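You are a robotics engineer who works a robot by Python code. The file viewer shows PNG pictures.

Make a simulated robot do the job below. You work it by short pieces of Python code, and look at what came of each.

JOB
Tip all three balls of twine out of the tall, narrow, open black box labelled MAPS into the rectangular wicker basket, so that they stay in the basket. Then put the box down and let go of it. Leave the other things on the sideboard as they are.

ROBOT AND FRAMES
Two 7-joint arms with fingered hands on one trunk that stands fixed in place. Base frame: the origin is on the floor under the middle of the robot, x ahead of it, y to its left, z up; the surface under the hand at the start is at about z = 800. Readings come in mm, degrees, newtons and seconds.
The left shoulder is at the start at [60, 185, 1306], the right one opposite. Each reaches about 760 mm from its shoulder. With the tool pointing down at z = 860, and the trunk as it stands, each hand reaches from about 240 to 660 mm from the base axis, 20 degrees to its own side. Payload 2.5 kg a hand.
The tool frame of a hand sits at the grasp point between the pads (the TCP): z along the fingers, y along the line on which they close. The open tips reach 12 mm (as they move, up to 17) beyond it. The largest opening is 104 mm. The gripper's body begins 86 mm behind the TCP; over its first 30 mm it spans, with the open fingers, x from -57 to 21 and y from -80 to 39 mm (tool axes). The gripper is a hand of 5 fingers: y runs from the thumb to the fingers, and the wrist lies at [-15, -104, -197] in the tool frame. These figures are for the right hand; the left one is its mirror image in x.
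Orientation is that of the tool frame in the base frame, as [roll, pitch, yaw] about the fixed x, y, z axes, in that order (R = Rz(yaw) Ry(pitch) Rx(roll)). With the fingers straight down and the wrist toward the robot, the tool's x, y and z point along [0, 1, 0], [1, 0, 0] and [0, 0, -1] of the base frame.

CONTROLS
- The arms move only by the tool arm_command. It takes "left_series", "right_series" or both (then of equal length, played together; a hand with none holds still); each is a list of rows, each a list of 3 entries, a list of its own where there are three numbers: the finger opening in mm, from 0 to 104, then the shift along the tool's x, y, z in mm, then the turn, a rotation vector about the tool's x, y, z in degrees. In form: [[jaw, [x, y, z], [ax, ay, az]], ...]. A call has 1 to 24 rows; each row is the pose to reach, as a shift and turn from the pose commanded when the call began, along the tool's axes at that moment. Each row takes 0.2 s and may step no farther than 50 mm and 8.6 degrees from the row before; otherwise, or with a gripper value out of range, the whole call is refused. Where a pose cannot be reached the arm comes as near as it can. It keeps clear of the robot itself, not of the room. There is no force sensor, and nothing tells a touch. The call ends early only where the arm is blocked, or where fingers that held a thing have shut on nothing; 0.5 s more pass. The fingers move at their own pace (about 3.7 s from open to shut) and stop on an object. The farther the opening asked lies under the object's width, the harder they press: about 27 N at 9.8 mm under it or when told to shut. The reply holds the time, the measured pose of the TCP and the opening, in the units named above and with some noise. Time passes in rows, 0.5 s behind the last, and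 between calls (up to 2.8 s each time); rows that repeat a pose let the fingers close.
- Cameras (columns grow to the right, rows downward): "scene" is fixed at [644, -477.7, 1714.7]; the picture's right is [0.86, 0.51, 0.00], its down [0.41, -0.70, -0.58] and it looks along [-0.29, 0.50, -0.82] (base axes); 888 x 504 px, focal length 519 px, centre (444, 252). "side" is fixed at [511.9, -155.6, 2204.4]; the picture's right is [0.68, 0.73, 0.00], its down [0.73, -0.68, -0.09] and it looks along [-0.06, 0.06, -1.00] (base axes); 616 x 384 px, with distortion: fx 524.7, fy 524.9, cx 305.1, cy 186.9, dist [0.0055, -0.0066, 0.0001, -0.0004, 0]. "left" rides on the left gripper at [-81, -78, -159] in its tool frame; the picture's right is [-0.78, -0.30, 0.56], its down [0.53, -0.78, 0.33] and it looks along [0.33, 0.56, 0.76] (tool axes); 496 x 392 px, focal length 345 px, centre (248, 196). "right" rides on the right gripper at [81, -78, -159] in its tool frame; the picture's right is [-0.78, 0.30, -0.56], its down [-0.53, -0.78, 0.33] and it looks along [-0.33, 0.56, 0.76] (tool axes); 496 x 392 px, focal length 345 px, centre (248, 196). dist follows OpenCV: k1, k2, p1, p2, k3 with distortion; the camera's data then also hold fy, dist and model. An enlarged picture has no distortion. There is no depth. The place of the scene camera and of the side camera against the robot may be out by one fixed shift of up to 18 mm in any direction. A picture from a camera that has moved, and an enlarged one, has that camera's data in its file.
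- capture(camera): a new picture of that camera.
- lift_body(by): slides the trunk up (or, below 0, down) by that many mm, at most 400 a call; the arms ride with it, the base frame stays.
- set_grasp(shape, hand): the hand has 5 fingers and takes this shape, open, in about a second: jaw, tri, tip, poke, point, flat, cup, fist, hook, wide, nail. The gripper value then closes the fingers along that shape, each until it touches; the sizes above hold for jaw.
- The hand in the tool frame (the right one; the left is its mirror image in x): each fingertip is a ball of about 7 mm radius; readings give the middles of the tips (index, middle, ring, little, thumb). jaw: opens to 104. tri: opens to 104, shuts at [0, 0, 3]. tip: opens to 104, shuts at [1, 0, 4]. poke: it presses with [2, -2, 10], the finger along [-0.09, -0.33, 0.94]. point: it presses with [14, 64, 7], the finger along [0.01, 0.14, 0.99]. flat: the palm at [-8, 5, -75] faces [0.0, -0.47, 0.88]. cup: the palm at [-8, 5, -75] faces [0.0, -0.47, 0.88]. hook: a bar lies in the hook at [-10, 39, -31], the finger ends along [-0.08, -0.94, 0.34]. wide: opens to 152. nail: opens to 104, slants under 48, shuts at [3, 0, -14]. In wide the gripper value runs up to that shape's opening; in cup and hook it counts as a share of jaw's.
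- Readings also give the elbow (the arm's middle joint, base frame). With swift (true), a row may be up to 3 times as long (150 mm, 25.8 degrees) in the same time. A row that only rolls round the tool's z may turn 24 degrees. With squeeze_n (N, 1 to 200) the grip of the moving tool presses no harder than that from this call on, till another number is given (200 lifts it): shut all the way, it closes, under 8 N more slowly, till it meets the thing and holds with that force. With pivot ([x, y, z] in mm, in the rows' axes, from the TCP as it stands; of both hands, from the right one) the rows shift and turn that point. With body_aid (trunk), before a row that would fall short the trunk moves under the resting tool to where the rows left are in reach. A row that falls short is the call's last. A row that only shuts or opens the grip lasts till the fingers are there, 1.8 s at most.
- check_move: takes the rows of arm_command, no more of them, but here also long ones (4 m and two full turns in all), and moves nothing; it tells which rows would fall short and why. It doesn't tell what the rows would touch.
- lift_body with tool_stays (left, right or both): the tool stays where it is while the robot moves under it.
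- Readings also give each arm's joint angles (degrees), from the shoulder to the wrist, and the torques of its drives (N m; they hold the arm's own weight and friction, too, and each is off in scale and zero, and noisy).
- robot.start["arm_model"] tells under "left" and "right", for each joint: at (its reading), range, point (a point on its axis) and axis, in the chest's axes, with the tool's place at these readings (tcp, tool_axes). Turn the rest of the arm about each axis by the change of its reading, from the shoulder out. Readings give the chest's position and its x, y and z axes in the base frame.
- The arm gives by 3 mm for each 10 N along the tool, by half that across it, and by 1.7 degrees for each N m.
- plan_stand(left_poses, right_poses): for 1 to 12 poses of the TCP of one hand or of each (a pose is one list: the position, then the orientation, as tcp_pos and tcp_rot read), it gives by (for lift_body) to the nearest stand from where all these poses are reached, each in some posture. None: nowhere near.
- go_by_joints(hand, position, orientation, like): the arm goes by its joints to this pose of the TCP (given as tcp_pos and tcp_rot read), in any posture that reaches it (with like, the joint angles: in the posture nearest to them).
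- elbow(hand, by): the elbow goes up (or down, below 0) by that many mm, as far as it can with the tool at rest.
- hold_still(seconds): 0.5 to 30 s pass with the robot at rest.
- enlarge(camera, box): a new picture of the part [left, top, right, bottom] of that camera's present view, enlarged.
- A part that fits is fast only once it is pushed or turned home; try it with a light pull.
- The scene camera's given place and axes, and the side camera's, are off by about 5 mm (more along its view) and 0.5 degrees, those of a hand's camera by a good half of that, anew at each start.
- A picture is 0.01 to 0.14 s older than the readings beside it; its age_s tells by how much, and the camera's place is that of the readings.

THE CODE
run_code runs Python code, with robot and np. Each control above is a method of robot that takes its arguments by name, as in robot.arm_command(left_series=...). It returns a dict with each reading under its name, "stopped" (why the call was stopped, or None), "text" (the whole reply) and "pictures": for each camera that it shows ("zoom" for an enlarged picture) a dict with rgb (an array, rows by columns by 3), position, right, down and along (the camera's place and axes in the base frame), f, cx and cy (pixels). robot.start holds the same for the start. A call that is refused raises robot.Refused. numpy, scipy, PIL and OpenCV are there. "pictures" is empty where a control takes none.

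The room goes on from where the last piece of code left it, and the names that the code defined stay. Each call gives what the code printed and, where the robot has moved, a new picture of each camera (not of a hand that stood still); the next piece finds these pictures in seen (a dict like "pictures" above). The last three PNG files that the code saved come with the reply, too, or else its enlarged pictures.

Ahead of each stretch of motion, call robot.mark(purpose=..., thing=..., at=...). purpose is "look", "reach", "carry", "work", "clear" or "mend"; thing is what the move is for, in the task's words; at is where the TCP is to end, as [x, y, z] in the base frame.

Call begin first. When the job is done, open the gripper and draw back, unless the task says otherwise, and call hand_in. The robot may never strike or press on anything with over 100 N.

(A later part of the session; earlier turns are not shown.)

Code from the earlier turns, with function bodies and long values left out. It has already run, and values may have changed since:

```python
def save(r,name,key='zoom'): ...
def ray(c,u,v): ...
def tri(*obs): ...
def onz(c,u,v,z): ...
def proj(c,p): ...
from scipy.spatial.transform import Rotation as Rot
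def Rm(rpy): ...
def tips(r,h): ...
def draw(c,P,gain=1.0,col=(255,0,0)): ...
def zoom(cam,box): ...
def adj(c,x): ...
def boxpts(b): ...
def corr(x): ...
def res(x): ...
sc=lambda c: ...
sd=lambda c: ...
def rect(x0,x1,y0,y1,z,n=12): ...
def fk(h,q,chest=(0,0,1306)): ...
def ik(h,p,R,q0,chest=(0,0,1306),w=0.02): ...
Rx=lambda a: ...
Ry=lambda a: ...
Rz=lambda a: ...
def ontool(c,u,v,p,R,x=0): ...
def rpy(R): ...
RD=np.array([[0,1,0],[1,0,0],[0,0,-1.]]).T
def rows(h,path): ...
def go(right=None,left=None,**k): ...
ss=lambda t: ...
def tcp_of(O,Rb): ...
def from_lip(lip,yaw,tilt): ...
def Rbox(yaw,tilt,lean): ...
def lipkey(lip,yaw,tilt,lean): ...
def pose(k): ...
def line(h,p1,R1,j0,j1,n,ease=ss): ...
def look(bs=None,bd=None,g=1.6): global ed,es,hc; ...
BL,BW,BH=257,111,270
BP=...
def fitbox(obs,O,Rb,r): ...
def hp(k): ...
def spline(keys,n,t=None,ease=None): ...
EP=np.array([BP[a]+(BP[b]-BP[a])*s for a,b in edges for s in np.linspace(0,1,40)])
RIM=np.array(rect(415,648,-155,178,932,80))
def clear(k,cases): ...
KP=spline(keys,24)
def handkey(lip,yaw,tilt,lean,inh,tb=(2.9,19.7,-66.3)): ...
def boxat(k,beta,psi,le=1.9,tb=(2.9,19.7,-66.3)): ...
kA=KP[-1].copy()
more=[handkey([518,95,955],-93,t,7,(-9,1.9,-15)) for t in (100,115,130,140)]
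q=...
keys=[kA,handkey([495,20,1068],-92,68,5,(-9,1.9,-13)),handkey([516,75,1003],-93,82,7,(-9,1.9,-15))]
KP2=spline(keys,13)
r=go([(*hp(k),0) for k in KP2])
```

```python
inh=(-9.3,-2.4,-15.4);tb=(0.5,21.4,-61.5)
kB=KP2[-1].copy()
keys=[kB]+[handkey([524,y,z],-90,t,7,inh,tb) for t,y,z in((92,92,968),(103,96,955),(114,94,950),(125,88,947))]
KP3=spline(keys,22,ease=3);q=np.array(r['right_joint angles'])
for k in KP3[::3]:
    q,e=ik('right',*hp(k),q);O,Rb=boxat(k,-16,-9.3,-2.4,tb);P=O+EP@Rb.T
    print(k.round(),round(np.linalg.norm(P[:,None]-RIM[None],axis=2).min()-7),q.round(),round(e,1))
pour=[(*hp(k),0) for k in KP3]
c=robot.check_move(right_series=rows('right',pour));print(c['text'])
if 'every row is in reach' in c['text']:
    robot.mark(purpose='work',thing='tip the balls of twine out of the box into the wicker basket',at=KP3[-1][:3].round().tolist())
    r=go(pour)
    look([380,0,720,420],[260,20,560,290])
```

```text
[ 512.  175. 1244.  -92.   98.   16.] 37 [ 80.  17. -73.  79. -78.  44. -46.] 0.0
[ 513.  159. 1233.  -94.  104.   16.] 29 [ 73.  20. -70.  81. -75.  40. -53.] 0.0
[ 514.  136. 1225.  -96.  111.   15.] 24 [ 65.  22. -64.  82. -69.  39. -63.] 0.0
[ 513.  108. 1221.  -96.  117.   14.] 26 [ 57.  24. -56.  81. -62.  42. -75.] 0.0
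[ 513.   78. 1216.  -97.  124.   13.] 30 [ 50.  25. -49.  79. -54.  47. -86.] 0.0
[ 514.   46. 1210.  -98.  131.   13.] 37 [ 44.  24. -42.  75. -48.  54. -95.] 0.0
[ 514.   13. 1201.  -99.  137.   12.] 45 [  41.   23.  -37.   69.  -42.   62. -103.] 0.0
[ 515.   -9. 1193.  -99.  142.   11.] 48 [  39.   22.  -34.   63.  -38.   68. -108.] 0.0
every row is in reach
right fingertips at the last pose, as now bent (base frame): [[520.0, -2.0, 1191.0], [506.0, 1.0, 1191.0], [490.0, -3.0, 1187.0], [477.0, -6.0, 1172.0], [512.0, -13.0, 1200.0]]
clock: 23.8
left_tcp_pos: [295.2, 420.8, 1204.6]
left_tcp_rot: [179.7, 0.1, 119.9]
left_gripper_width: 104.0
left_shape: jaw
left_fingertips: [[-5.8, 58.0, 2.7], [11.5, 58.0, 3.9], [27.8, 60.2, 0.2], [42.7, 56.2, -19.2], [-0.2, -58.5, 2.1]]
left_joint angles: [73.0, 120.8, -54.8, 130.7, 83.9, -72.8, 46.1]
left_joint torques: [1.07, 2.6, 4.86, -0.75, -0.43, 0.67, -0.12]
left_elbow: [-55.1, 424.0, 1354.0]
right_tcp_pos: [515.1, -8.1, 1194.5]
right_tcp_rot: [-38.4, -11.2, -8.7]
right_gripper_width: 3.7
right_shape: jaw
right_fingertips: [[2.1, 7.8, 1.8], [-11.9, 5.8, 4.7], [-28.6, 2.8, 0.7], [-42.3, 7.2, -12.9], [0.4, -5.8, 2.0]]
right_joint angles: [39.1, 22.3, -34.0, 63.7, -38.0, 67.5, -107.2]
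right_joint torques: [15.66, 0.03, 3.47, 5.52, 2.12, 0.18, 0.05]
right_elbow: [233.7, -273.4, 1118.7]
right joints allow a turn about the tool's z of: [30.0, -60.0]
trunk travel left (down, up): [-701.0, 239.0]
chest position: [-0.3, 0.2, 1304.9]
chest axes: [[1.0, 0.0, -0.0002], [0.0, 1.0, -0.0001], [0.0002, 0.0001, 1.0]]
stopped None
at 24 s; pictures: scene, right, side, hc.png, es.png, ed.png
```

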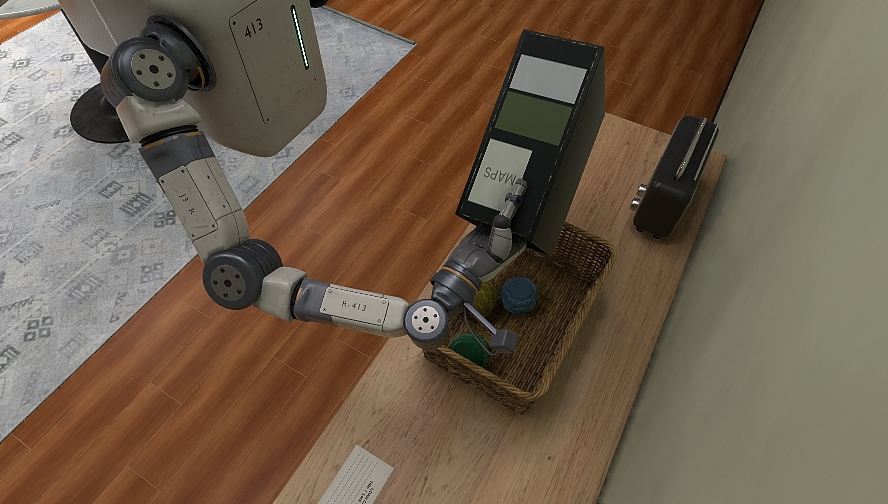

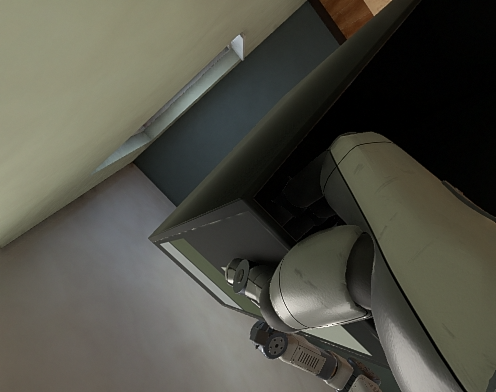

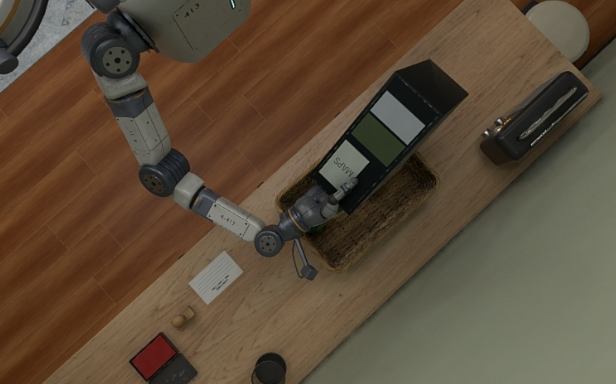

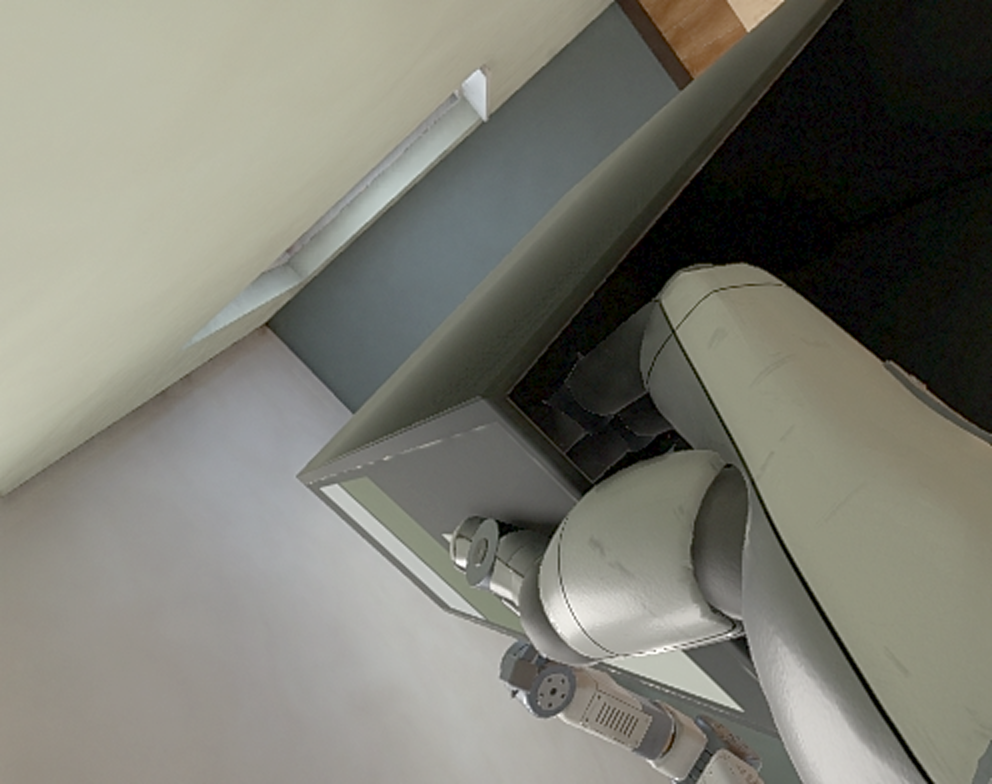

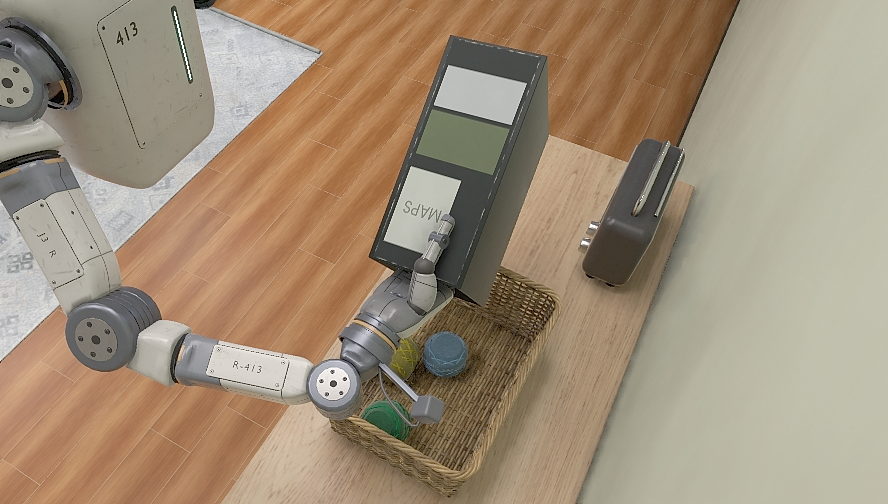

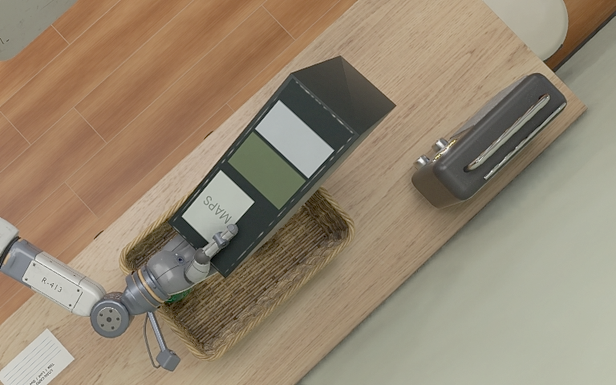

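```python
O4,Rb4=fitbox([(es,'A',460,290),(es,'B',369,256),(es,'D',485,307),(es,'Ab',547,55),(es,'Bb',450,35),(ed,'Ab',359,135),(ed,'Bb',291,72),(ed,'B',168,221),(ed,'A',226,277),(ed,'Db',397,106),(ed,'Cb',341,55),(hc,'A',482/2,396/2),(hc,'Ab',297/2,475/2),(hc,'Bb',447/2,610/2)],*boxat(KP3[-1],-15,-9),r)
kC=KP3[-1].copy()
keys=[kC,[505,-5,1255,-88,108,12],[485,-30,1302,-65,66,11],[458,-125,1304,-30,24,7],[425,-232,1262,0,-2,1]]
KP4=spline(keys,24,ease=3);q=np.array(r['right_joint angles']);prev=kC
for k in KP4:
    cases=[(b,ps) for b in(16,0,-16) for ps in(-14,-3) if not(b>-16 and k[4]+b>60) and not (b<16 and k[4]+b<0)] or [(16,-9)]
    q,e=ik('right',*hp(k),q);print(k.round(),clear(k,cases),q.round(),round(e,1),round(np.degrees(Rot.from_matrix(hp(k)[1]@hp(prev)[1].T).magnitude()),1));prev=k
back=[(*hp(k),0) for k in KP4]
print(robot.check_move(right_series=rows('right',back))['text'])
```

```text
res [-0.6 -2.5  0.6  0.3  0.4 -0.7 -1.4  0.7  0.7  0.6 -0.6 -0.7 -0.   1.   0.3  0.4 -0.9 -0.3 -1.1 -0.7 -0.   1.2  0.  -0.3 -0.2  1.1 -1.7 -1.7]
O [ 497.5  -60.  1156.4] yaw,lean,tilt [-87.5   4.2 124.6]
{'A': [553.0, -58.0, 1160.0], 'Ab': [532.0, 164.0, 1313.0], 'B': [442.0, -62.0, 1152.0], 'Bb': [421.0, 159.0, 1305.0], 'C': [451.0, 84.0, 941.0], 'Cb': [430.0, 306.0, 1094.0], 'D': [562.0, 89.0, 949.0], 'Db': [541.0, 311.0, 1102.0]}
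tcp in box [ -1.1  22.6 -62.8] box in hand [-13.1  -1.6 -15.6]
[ 515.   -8. 1199.  -98.  139.   11.] [ 22. 941. 435. 602. 306.] [  40.   24.  -35.   66.  -39.   66. -105.] 0.0 2.5
[ 513.   -7. 1209.  -97.  134.   11.] [ 23. 946. 431. 598. 296.] [ 42.  28. -37.  71. -42.  63. -99.] 0.0 5.1
[ 511.   -6. 1224.  -95.  126.   12.] [ 29. 955. 424. 591. 276.] [ 47.  32. -41.  76. -47.  62. -90.] 0.0 7.5
[ 509.   -5. 1238.  -92.  119.   12.] [ 41. 968. 416. 584. 251.] [ 54.  35. -44.  79. -51.  62. -82.] 0.0 7.5
[ 506.   -5. 1250.  -89.  111.   12.] [ 56. 983. 408. 580. 221.] [ 60.  37. -47.  80. -55.  66. -75.] 0.0 7.5
[ 503.   -5. 1261.  -86.  104.   12.] [ 53. 991. 401. 580. 201.] [ 67.  37. -50.  79. -58.  70. -70.] 0.0 7.4
[ 500.   -8. 1272.  -83.   96.   12.] [ 50. 980. 396. 582. 197.] [ 74.  36. -53.  77. -61.  76. -67.] 0.0 7.5
[ 497.  -11. 1283.  -79.   89.   12.] [ 43. 972. 390. 587. 189.] [ 81.  35. -56.  74. -63.  83. -66.] 0.0 7.6
[ 493.  -16. 1292.  -75.   82.   12.] [ 39. 969. 380. 595. 177.] [ 87.  32. -58.  71. -66.  90. -66.] 0.0 7.6
[ 490.  -22. 1298.  -70.   74.   11.] [ 38. 968. 371. 605. 161.] [ 92.  30. -60.  67. -68.  96. -68.] 0.0 7.6
[ 486.  -29. 1302.  -66.   67.   11.] [ 39. 968. 364. 617. 142.] [ 96.  28. -63.  65. -70. 101. -71.] 0.0 7.5
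[ 482.  -36. 1302.  -61.   61.   11.] [ 41. 971. 360. 630. 121.] [ 99.  26. -65.  63. -73. 105. -75.] 0.0 7.4
[ 478.  -47. 1303.  -56.   54.   10.] [ 39. 970. 342. 644. 124.] [102.  25. -67.  63. -76. 108. -79.] 0.0 7.5
[ 475.  -61. 1303.  -51.   47.   10.] [ 39. 971. 337. 658.  97.] [105.  26. -69.  65. -79. 110. -83.] 0.0 7.6
[ 471.  -76. 1304.  -46.   41.    9.] [ 35. 972. 313. 671.  91.] [106.  27. -70.  68. -81. 111. -88.] 0.0 7.7
[ 467.  -93. 1304.  -40.   35.    8.] [ 37. 971. 312. 682.  60.] [108.  29. -71.  72. -84. 112. -93.] 0.0 7.7
[ 462. -110. 1304.  -35.   29.    8.] [ 34. 973. 312. 690.  28.] [109.  32. -72.  77. -87. 112. -97.] 0.0 7.6
[ 457. -127. 1304.  -29.   23.    7.] [ 44. 978. 314. 698.   4.] [ 110.   35.  -72.   83.  -89.  111. -101.] 0.0 7.5
[ 452. -146. 1301.  -24.   18.    6.] [ 53. 983. 318. 702.  37.] [ 110.   40.  -72.   90.  -92.  109. -106.] 0.0 7.4
[ 446. -165. 1294.  -18.   13.    5.] [ 59. 987. 325. 703.  71.] [ 109.   45.  -72.   98.  -94.  107. -111.] 0.0 7.5
[ 439. -186. 1285.  -12.    7.    4.] [ 63. 991. 334. 700. 106.] [ 107.   52.  -71.  106.  -97.  103. -116.] 0.0 7.5
[ 432. -209. 1274.   -6.    3.    2.] [ 68. 994. 345. 697. 140.] [ 105.   60.  -70.  113.  -99.   98. -123.] 0.0 7.6
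[ 427. -224. 1266.   -2.   -0.    1.] [ 73. 996. 354. 692. 162.] [ 103.   66.  -69.  118.  -99.   93. -128.] 0.0 5.1
[ 425. -232. 1262.    0.   -2.    1.] [ 75. 998. 358. 689. 173.] [ 101.   69.  -68.  120. -100.   91. -131.] 0.0 2.5
every row is in reach
right fingertips at the last pose, as now bent (base frame): [[433.0, -230.0, 1261.0], [431.0, -244.0, 1259.0], [428.0, -260.0, 1262.0], [431.0, -274.0, 1275.0], [419.0, -232.0, 1261.0]]
at 24 s; pictures: scene, side
```

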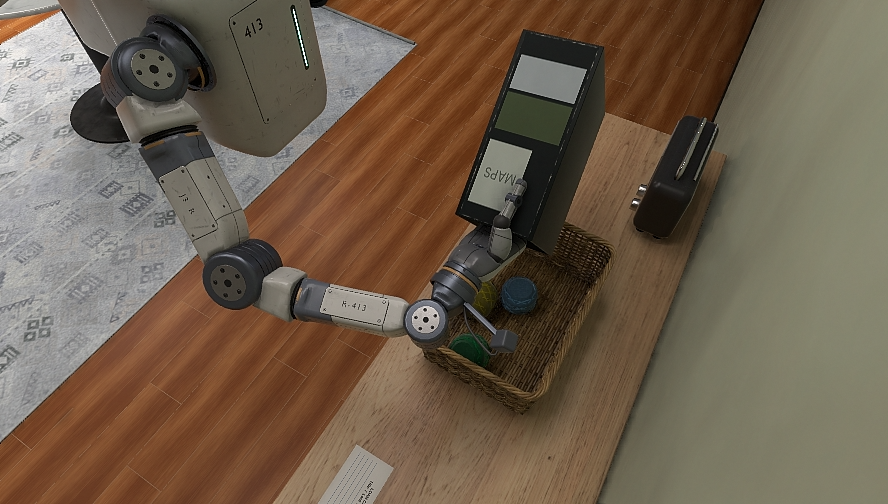

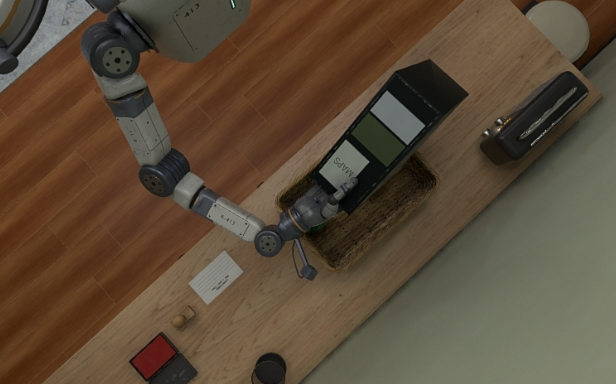

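```python
robot.mark(purpose='carry',thing='black box labelled MAPS',at=[393,-225,1010])
r=go(back)
look([290,130,660,470],[170,150,400,360])
```

```text
clock: 29.1
left_tcp_pos: [295.2, 420.6, 1204.7]
left_tcp_rot: [179.7, 0.1, 119.9]
left_gripper_width: 104.0
left_shape: jaw
left_fingertips: [[-5.8, 58.0, 2.7], [11.5, 58.0, 3.9], [27.8, 60.2, 0.2], [42.7, 56.2, -19.2], [-0.2, -58.5, 2.1]]
left_joint angles: [73.0, 120.8, -55.2, 130.8, 83.7, -72.5, 46.2]
left_joint torques: [0.47, 2.49, 5.21, -0.09, -0.46, 0.64, -0.14]
left_elbow: [-58.2, 425.3, 1354.1]
right_tcp_pos: [424.6, -231.0, 1262.7]
right_tcp_rot: [178.1, -0.9, 90.1]
right_gripper_width: 4.4
right_shape: jaw
right_fingertips: [[2.1, 7.8, 1.8], [-11.9, 5.8, 4.7], [-28.3, 4.2, 0.7], [-42.3, 7.2, -12.9], [-0.8, -5.4, 1.2]]
right_joint angles: [116.1, 70.4, -85.0, 119.5, -96.7, 85.4, -130.4]
right_joint torques: [10.81, -3.81, 4.62, -2.38, -1.21, -0.61, 0.01]
right_elbow: [159.4, -433.9, 1358.5]
right joints allow a turn about the tool's z of: [140.0, -30.0]
trunk travel left (down, up): [-701.0, 239.0]
chest position: [0.2, 1.1, 1308.6]
chest axes: [[1.0, 0.0, -0.0002], [0.0, 1.0, 0.0002], [0.0002, -0.0002, 1.0]]
stopped None
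at 29 s; pictures: scene, right, side, hc.png, es.png, ed.png
```

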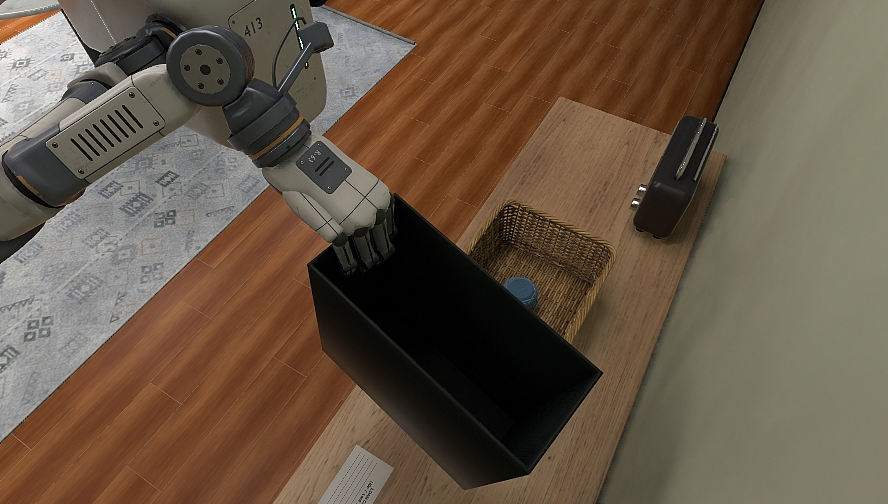

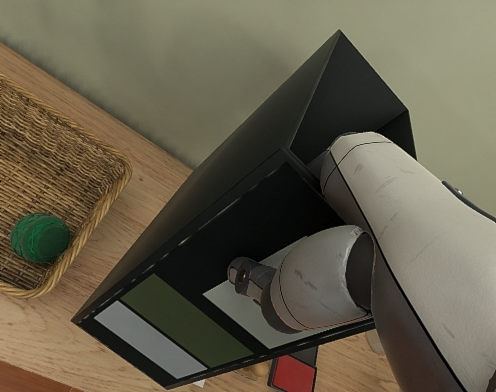

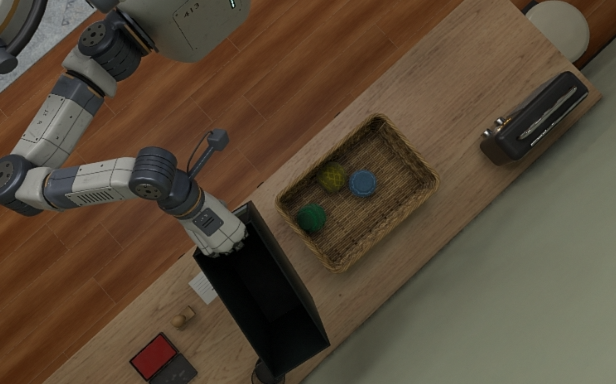

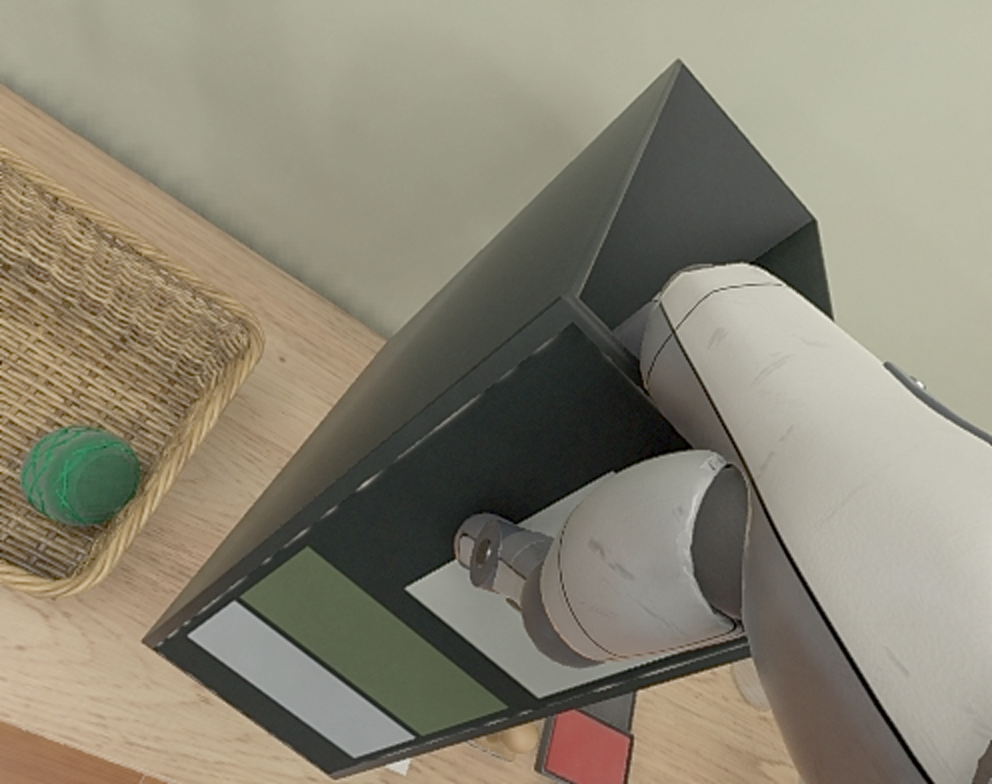

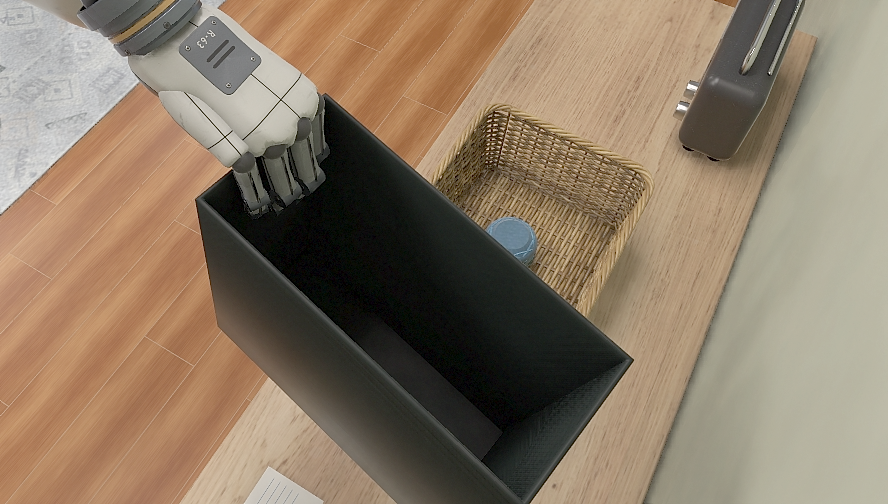

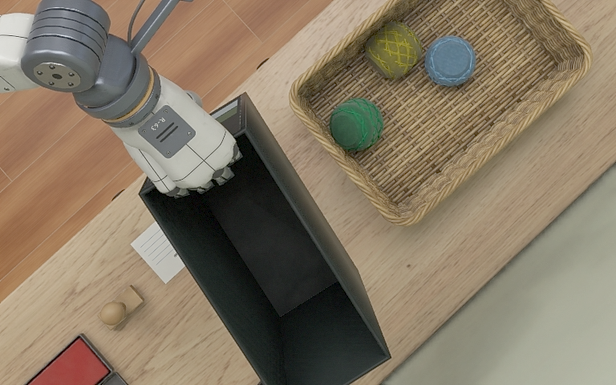

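```python
O5,Rb5=fitbox([(es,'A',326,92),(es,'B',195,200),(es,'D',634,360),(es,'Bb',218,327),(ed,'Ab',245,92),(ed,'B',138,193),(ed,'A',245,129),(ed,'D',391,357),(hc,'A',567/2,294/2),(hc,'D',679/2,59/2),(hc,'C',817/2,219/2),(hc,'Ab',141/2,641/2),(hc,'Bb',333/2,779/2)],*boxat(KP4[-1],15,-9),r)
Rh=Rm(r['right_tcp_rot']);ph=np.array(r['right_tcp_pos'])
inh=Rot.from_matrix(RD@Rh.T@Rb5).as_euler('ZXY',degrees=True);tb=Rb5.T@(ph-O5)
kD=KP4[-1].copy()
def upright(O,tilt=0,yaw=0): 
    return handkey(np.array(O)+Rbox(yaw,tilt,0)@[BL,0,0],yaw,tilt,0,inh,tb)
keys=[kD,upright([408,-245,1235],3,-3),upright([396,-243,1160]),upright([394,-242,1085])]
KP5=spline(keys,15,ease=4);q=np.array(r['right_joint angles'])
for k in KP5:
    q,e=ik('right',*hp(k),q);O,Rb=boxat(k,inh[2],inh[0],inh[1],tb);P=O+EP@Rb.T
    print(k.round(),round(np.linalg.norm(P[:,None]-RIM[None],axis=2).min()-7),P[:,2].min().round(),q.round(),round(e,1))
down=[(*hp(k),0) for k in KP5]
print(robot.check_move(right_series=rows('right',down+[(*hp(upright([394,-242,1069])),0)]))['text'])
```

```text
res [-1.6  1.9  1.5 -0.7  0.4 -0.6  0.9 -0.5 -0.5  1.   0.9  0.4 -0.7 -0.8 -1.4  0.4  0.1 -0.6  0.4 -0.6  0.1  0.4 -0.3  0.8 -0.4  0.6]
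O [ 433.4 -253.7 1327. ] yaw,lean,tilt [-10.9   0.6  11.8]
{'A': [444.0, -199.0, 1328.0], 'Ab': [390.0, -186.0, 1063.0], 'B': [423.0, -308.0, 1326.0], 'Bb': [369.0, -295.0, 1062.0], 'C': [670.0, -355.0, 1274.0], 'Cb': [616.0, -342.0, 1010.0], 'D': [691.0, -246.0, 1275.0], 'Db': [637.0, -233.0, 1011.0]}
tcp in box [  0.6  20.  -65.8] box in hand [-11.   -0.7  13.5]
[ 424. -231. 1257.    1.   -3.    1.] 101 1006.0 [ 115.   71.  -84.  121.  -98.   85. -130.] 0.0
[ 421. -230. 1247.    2.   -4.    0.] 95 1001.0 [ 112.   73.  -84.  124. -100.   83. -130.] 0.0
[ 418. -229. 1232.    3.   -5.    0.] 85 993.0 [ 109.   76.  -83.  128. -103.   79. -130.] 0.0
[ 414. -227. 1212.    5.   -7.   -1.] 71 981.0 [ 106.   79.  -84.  132. -107.   75. -130.] 0.0
[ 410. -226. 1192.    6.   -9.   -1.] 57 968.0 [ 102.   82.  -85.  136. -112.   70. -129.] 0.0
[ 407. -225. 1172.    8.  -10.   -1.] 43 954.0 [  97.   85.  -86.  138. -118.   66. -128.] 0.0
[ 403. -224. 1152.    9.  -11.   -2.] 30 939.0 [  93.   87.  -87.  140. -124.   61. -127.] 0.0
[ 400. -224. 1132.   10.  -12.   -2.] 27 923.0 [  88.   88.  -89.  142. -131.   57. -125.] 0.0
[ 398. -223. 1111.   11.  -13.   -2.] 27 906.0 [  83.   89.  -91.  142. -138.   53. -122.] 0.0
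[ 396. -223. 1091.   11.  -13.   -2.] 26 887.0 [  79.   89.  -93.  141. -145.   50. -119.] 0.0
[ 396. -223. 1070.   11.  -13.   -2.] 26 866.0 [  75.   88.  -94.  140. -152.   49. -115.] 0.0
[ 395. -222. 1050.   11.  -13.   -2.] 25 846.0 [  70.   86.  -95.  139. -159.   47. -111.] 0.0
[ 395. -222. 1035.   11.  -13.   -2.] 25 830.0 [  64.   85.  -93.  137. -164.   46. -108.] 0.0
[ 395. -222. 1024.   11.  -13.   -2.] 25 820.0 [  20.   82.  -49.  136. -164.   47. -113.] 0.3
[ 395. -222. 1019.   11.  -13.   -2.] 25 815.0 [   8.   80.  -37.  136. -164.   47. -116.] 0.1
every row is in reach
right fingertips at the last pose, as now bent (base frame): [[402.0, -219.0, 1004.0], [403.0, -233.0, 1002.0], [404.0, -249.0, 1006.0], [406.0, -262.0, 1020.0], [390.0, -224.0, 1002.0]]
at 29 s; pictures: scene, side
```

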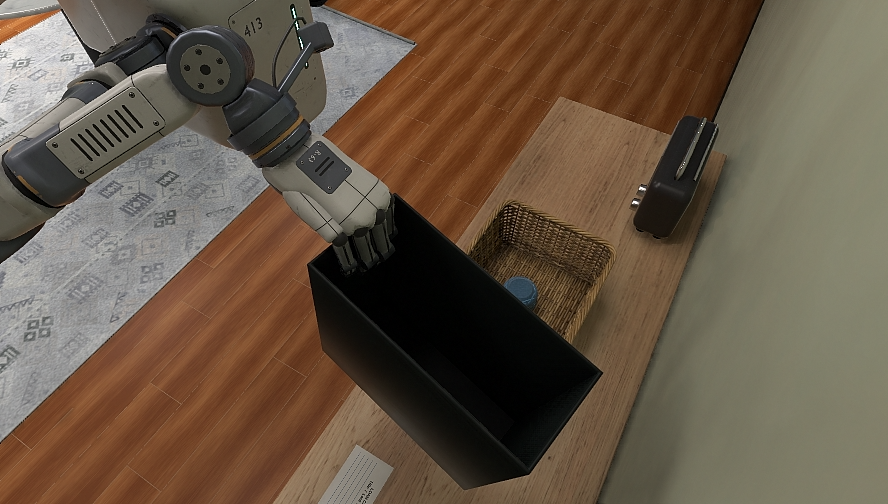

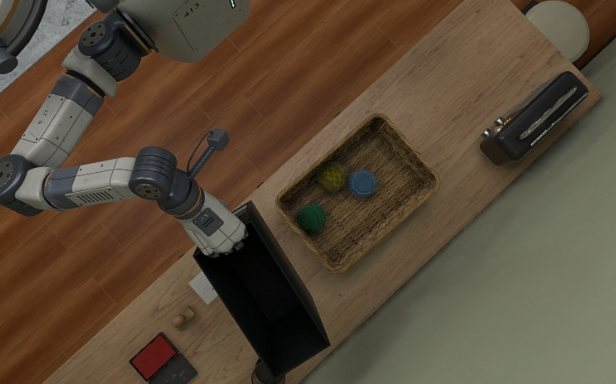

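```python
keys=[kD,upright([417,-245,1235],3,-3),upright([408,-243,1160]),upright([406,-242,1070])]
KP5=spline(keys,20,ease=7)
down=[(*hp(k),0) for k in KP5];print(KP5[-5:].round(1))
c=robot.check_move(right_series=rows('right',down));print(c['text'])
if 'every row is in reach' in c['text']:
    robot.mark(purpose='carry',thing='black box labelled MAPS',at=KP5[-1][:3].round().tolist())
    r=go(down)
    look([290,240,590,504],[180,170,380,340])
```

```text
[[ 406.8 -222.2 1030.6   10.8  -13.4   -1.9]
 [ 406.7 -222.1 1020.1   10.8  -13.4   -1.9]
 [ 406.6 -222.  1012.1   10.8  -13.4   -1.9]
 [ 406.6 -222.  1006.8   10.8  -13.4   -1.9]
 [ 406.6 -222.  1004.2   10.8  -13.4   -1.9]]
every row is in reach
right fingertips at the last pose, as now bent (base frame): [[414.0, -219.0, 1005.0], [415.0, -233.0, 1003.0], [416.0, -249.0, 1007.0], [418.0, -262.0, 1021.0], [402.0, -224.0, 1003.0]]
clock: 34.9
left_tcp_pos: [295.0, 420.7, 1204.7]
left_tcp_rot: [179.7, 0.1, 119.9]
left_gripper_width: 104.0
left_shape: jaw
left_fingertips: [[-5.8, 58.0, 2.7], [11.5, 58.0, 3.9], [27.8, 60.2, 0.2], [42.7, 56.2, -19.2], [-0.2, -58.5, 2.1]]
left_joint angles: [73.6, 120.6, -55.5, 130.8, 83.5, -72.8, 46.1]
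left_joint torques: [0.96, 2.32, 5.26, -0.96, -0.42, 0.72, -0.11]
left_elbow: [-54.5, 427.9, 1353.4]
right_tcp_pos: [405.6, -222.2, 1006.2]
right_tcp_rot: [166.5, 1.9, 100.7]
right_gripper_width: 4.5
right_shape: jaw
right_fingertips: [[2.1, 7.8, 1.8], [-11.9, 5.8, 4.7], [-28.3, 4.2, 0.7], [-42.3, 7.2, -12.9], [-1.2, -5.0, 1.0]]
right_joint angles: [-0.6, 71.4, -26.5, 131.8, -162.5, 48.1, -125.6]
right_joint torques: [5.94, 7.31, 4.06, 2.71, -0.99, -0.67, 0.01]
right_elbow: [78.7, -437.1, 1213.7]
right joints allow a turn about the tool's z of: [0.0, -30.0]
trunk travel left (down, up): [-701.0, 239.0]
chest position: [-0.0, 1.2, 1308.8]
chest axes: [[1.0, 0.0, 0.0], [0.0, 1.0, 0.0001], [0.0, -0.0001, 1.0]]
stopped None
at 35 s; pictures: scene, right, side, hc.png, es.png, ed.png
```

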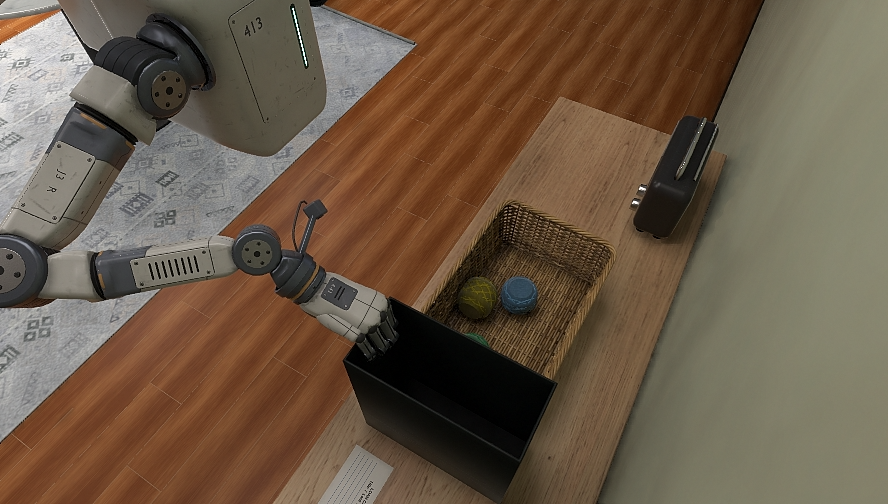

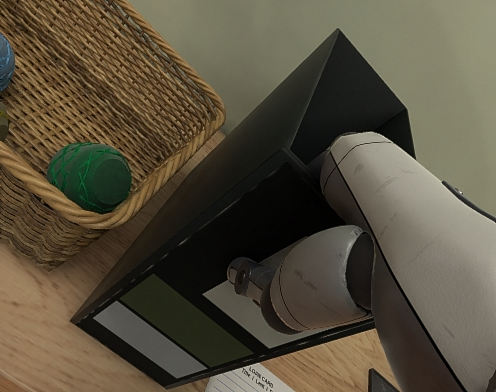

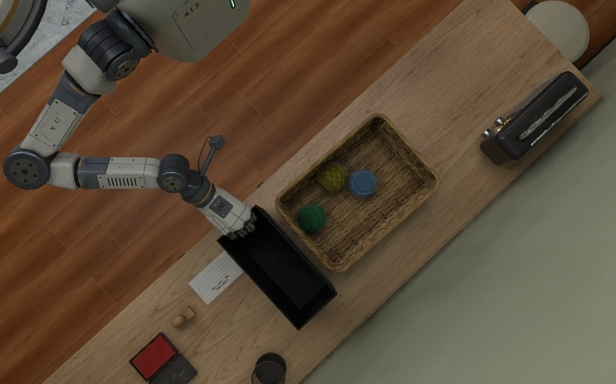

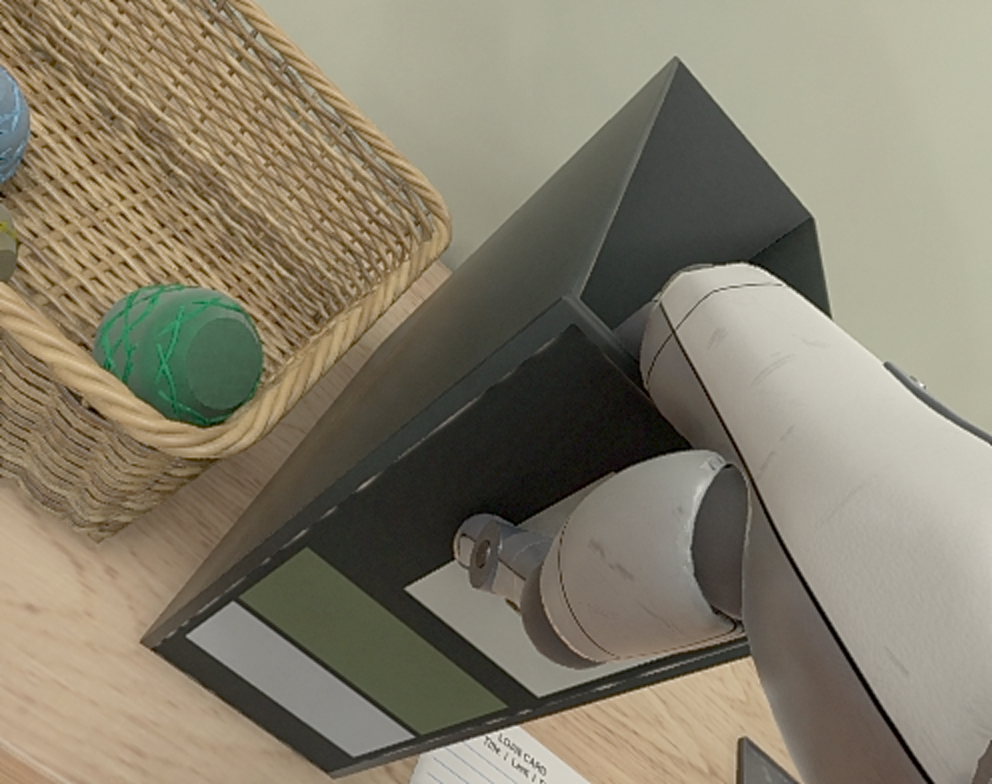

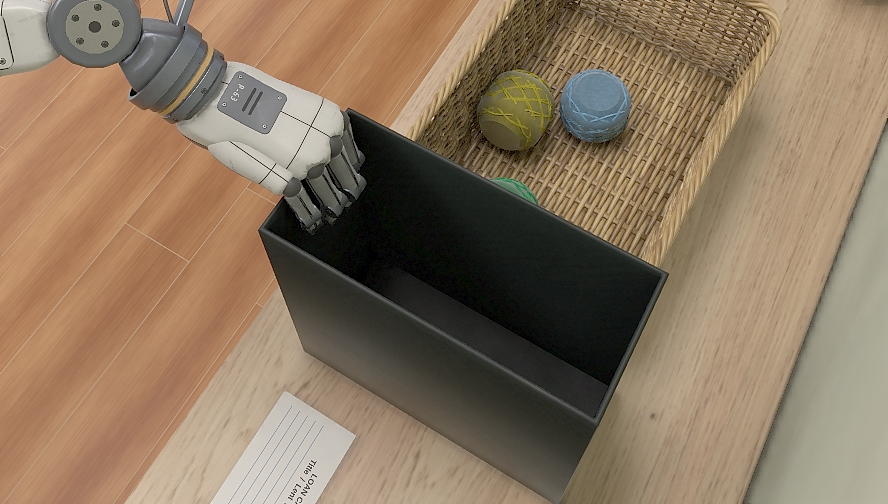

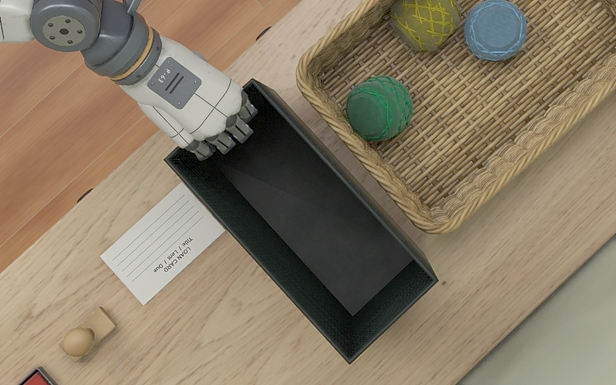

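```python
O6,Rb6=fitbox([(es,'A',349,108),(es,'B',258,230),(es,'C',597,424),(es,'D',669,274),(es,'Bb',304,350),(ed,'Ab',253,78),(ed,'B',164,159),(ed,'C',349,364),(ed,'D',438,280),(hc,'A',567/2,294/2),(hc,'D',676/2,56/2),(hc,'C',814/2,216/2),(hc,'Ab',139/2,641/2),(hc,'Bb',332/2,779/2)],np.array([406,-242,1071.]),np.eye(3),r)
zb=[(O6+Rb6@BP[k])[2] for k in('Ab','Bb','Cb','Db')]
kE=KP5[-1].copy()
keys=[kE,[405,-224,1045,6,-12,-1],[404,-226,1100,3,-11,0],[385,-240,1140,1,-9,0],[345,-285,1175,0,-5,0]]
KP6=spline(keys,18,ease=3)
j=32;out=[(*hp(kE),32)]
for k in KP6:
    if k[2]>1075:j=min(104,j+6.5)
    out.append((*hp(k),j))
print([o[2] for o in out])
c=robot.check_move(right_series=rows('right',out));print(c['text'])
if max(zb)<805 and 'every row is in reach' in c['text']:
    robot.mark(purpose='clear',thing='black box labelled MAPS',at=[345,-285,1175])
    r=go(out)
    look([290,170,740,504],[100,60,616,384],1.3)
```

```text
res [-3.1 -0.  -0.2 -0.5  1.4 -0.1 -2.  -0.6 -3.4 -1.1 16.9 11.8 -0.7  0.8  0.9 -1.6 -1.5 -0.4  2.  -2.4 -1.8  0.6 -1.8  1.  -1.5  4.3 -0.2  3.5]
O [ 404.  -241.3 1073.4] yaw,lean,tilt [0.5 0.  0.7]
{'A': [404.0, -186.0, 1073.0], 'Ab': [400.0, -186.0, 803.0], 'B': [404.0, -297.0, 1073.0], 'Bb': [401.0, -297.0, 803.0], 'C': [661.0, -295.0, 1070.0], 'Cb': [658.0, -295.0, 800.0], 'D': [661.0, -184.0, 1070.0], 'Db': [657.0, -184.0, 800.0]}
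tcp in box [  2.5  19.  -67.1] box in hand [-10.4  -0.5  14.3]
[32, 32, 32, 32, 32, 32, 32, 38.5, 45.0, 51.5, 58.0, 64.5, 71.0, 77.5, 84.0, 90.5, 97.0, 103.5, 104]
every row is in reach
right fingertips at the last pose, as now bent (base frame): [[353.0, -283.0, 1175.0], [351.0, -297.0, 1172.0], [349.0, -313.0, 1176.0], [351.0, -327.0, 1189.0], [339.0, -286.0, 1174.0]]
clock: 41.8
left_tcp_pos: [295.1, 420.7, 1204.6]
left_tcp_rot: [179.7, 0.1, 119.9]
left_gripper_width: 104.0
left_shape: jaw
left_fingertips: [[-5.8, 58.0, 2.7], [11.5, 58.0, 3.9], [27.8, 60.2, 0.2], [42.7, 56.2, -19.2], [-0.2, -58.5, 2.1]]
left_joint angles: [73.6, 120.5, -55.2, 130.7, 83.8, -73.1, 46.0]
left_joint torques: [0.97, 2.54, 5.04, -0.3, -0.42, 0.65, -0.14]
left_elbow: [-57.8, 425.9, 1351.2]
right_tcp_pos: [345.1, -284.9, 1175.3]
right_tcp_rot: [174.8, -0.1, 90.1]
right_gripper_width: 99.9
right_shape: jaw
right_fingertips: [[6.6, 58.8, 2.6], [-11.6, 59.4, 3.8], [-27.7, 60.2, -0.1], [-42.4, 56.6, -19.5], [-0.9, -59.1, 1.3]]
right_joint angles: [49.3, 111.4, -39.5, 142.6, -102.1, 54.0, -132.3]
right_joint torques: [3.3, 4.81, 3.63, -2.13, -0.65, -0.49, 0.05]
right_elbow: [3.8, -439.7, 1371.2]
right joints allow a turn about the tool's z of: [0.0, 0.0]
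trunk travel left (down, up): [-701.0, 239.0]
chest position: [0.4, -0.2, 1306.4]
chest axes: [[1.0, 0.0, -0.0001], [0.0, 1.0, 0.0], [0.0001, 0.0, 1.0]]
stopped None
at 42 s; pictures: scene, right, side, hc.png, es.png, ed.png
```

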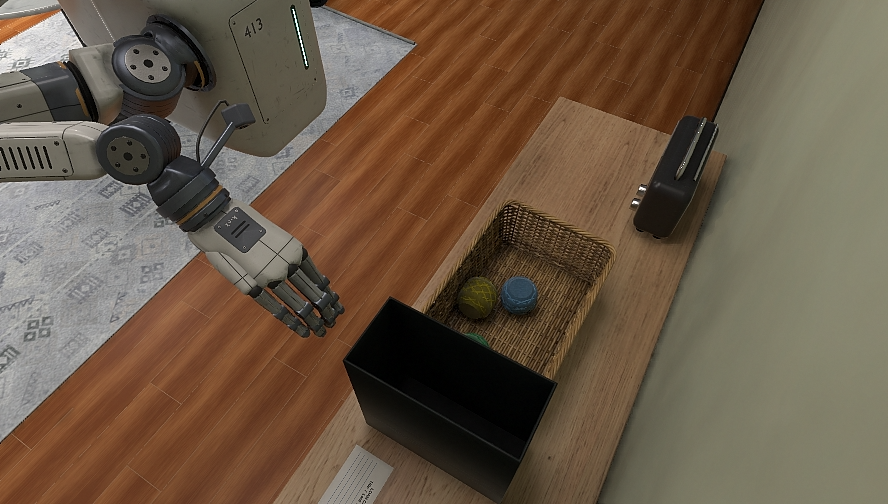

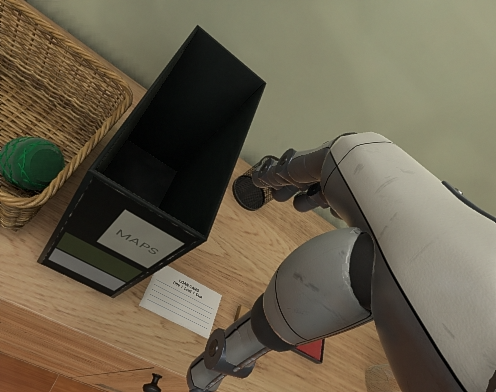

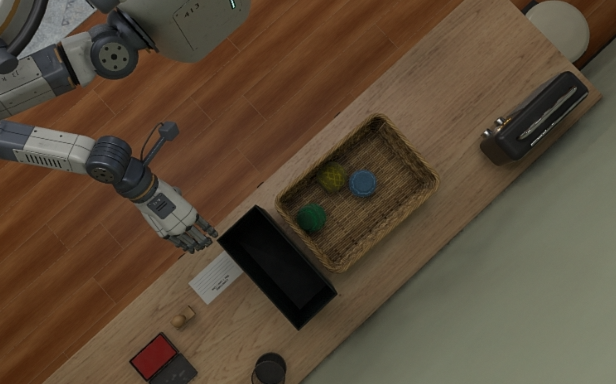

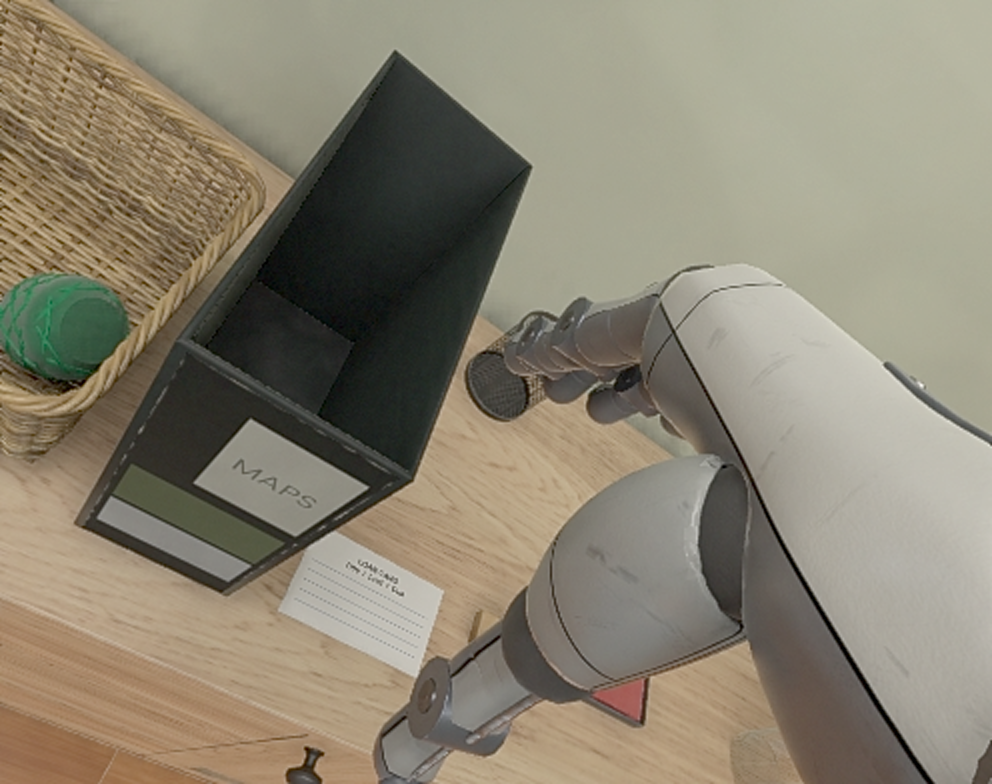

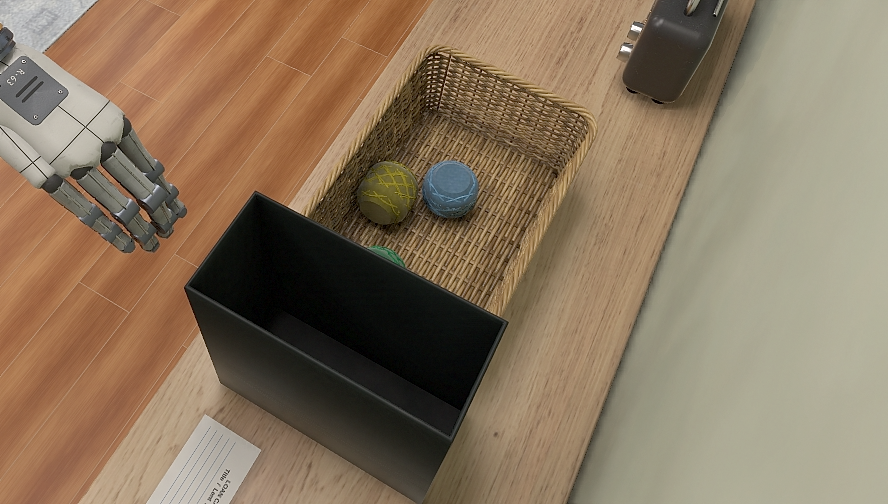

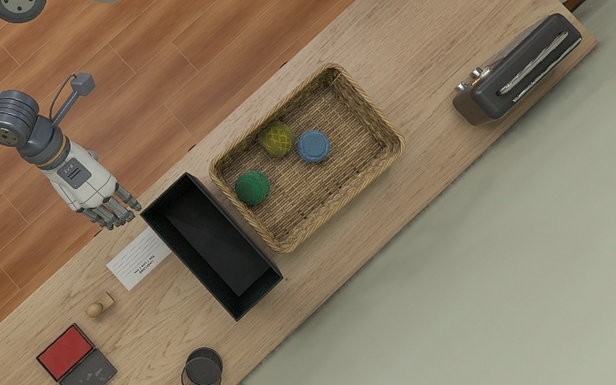

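Request:
hand_in()

```text
Handed in.
```

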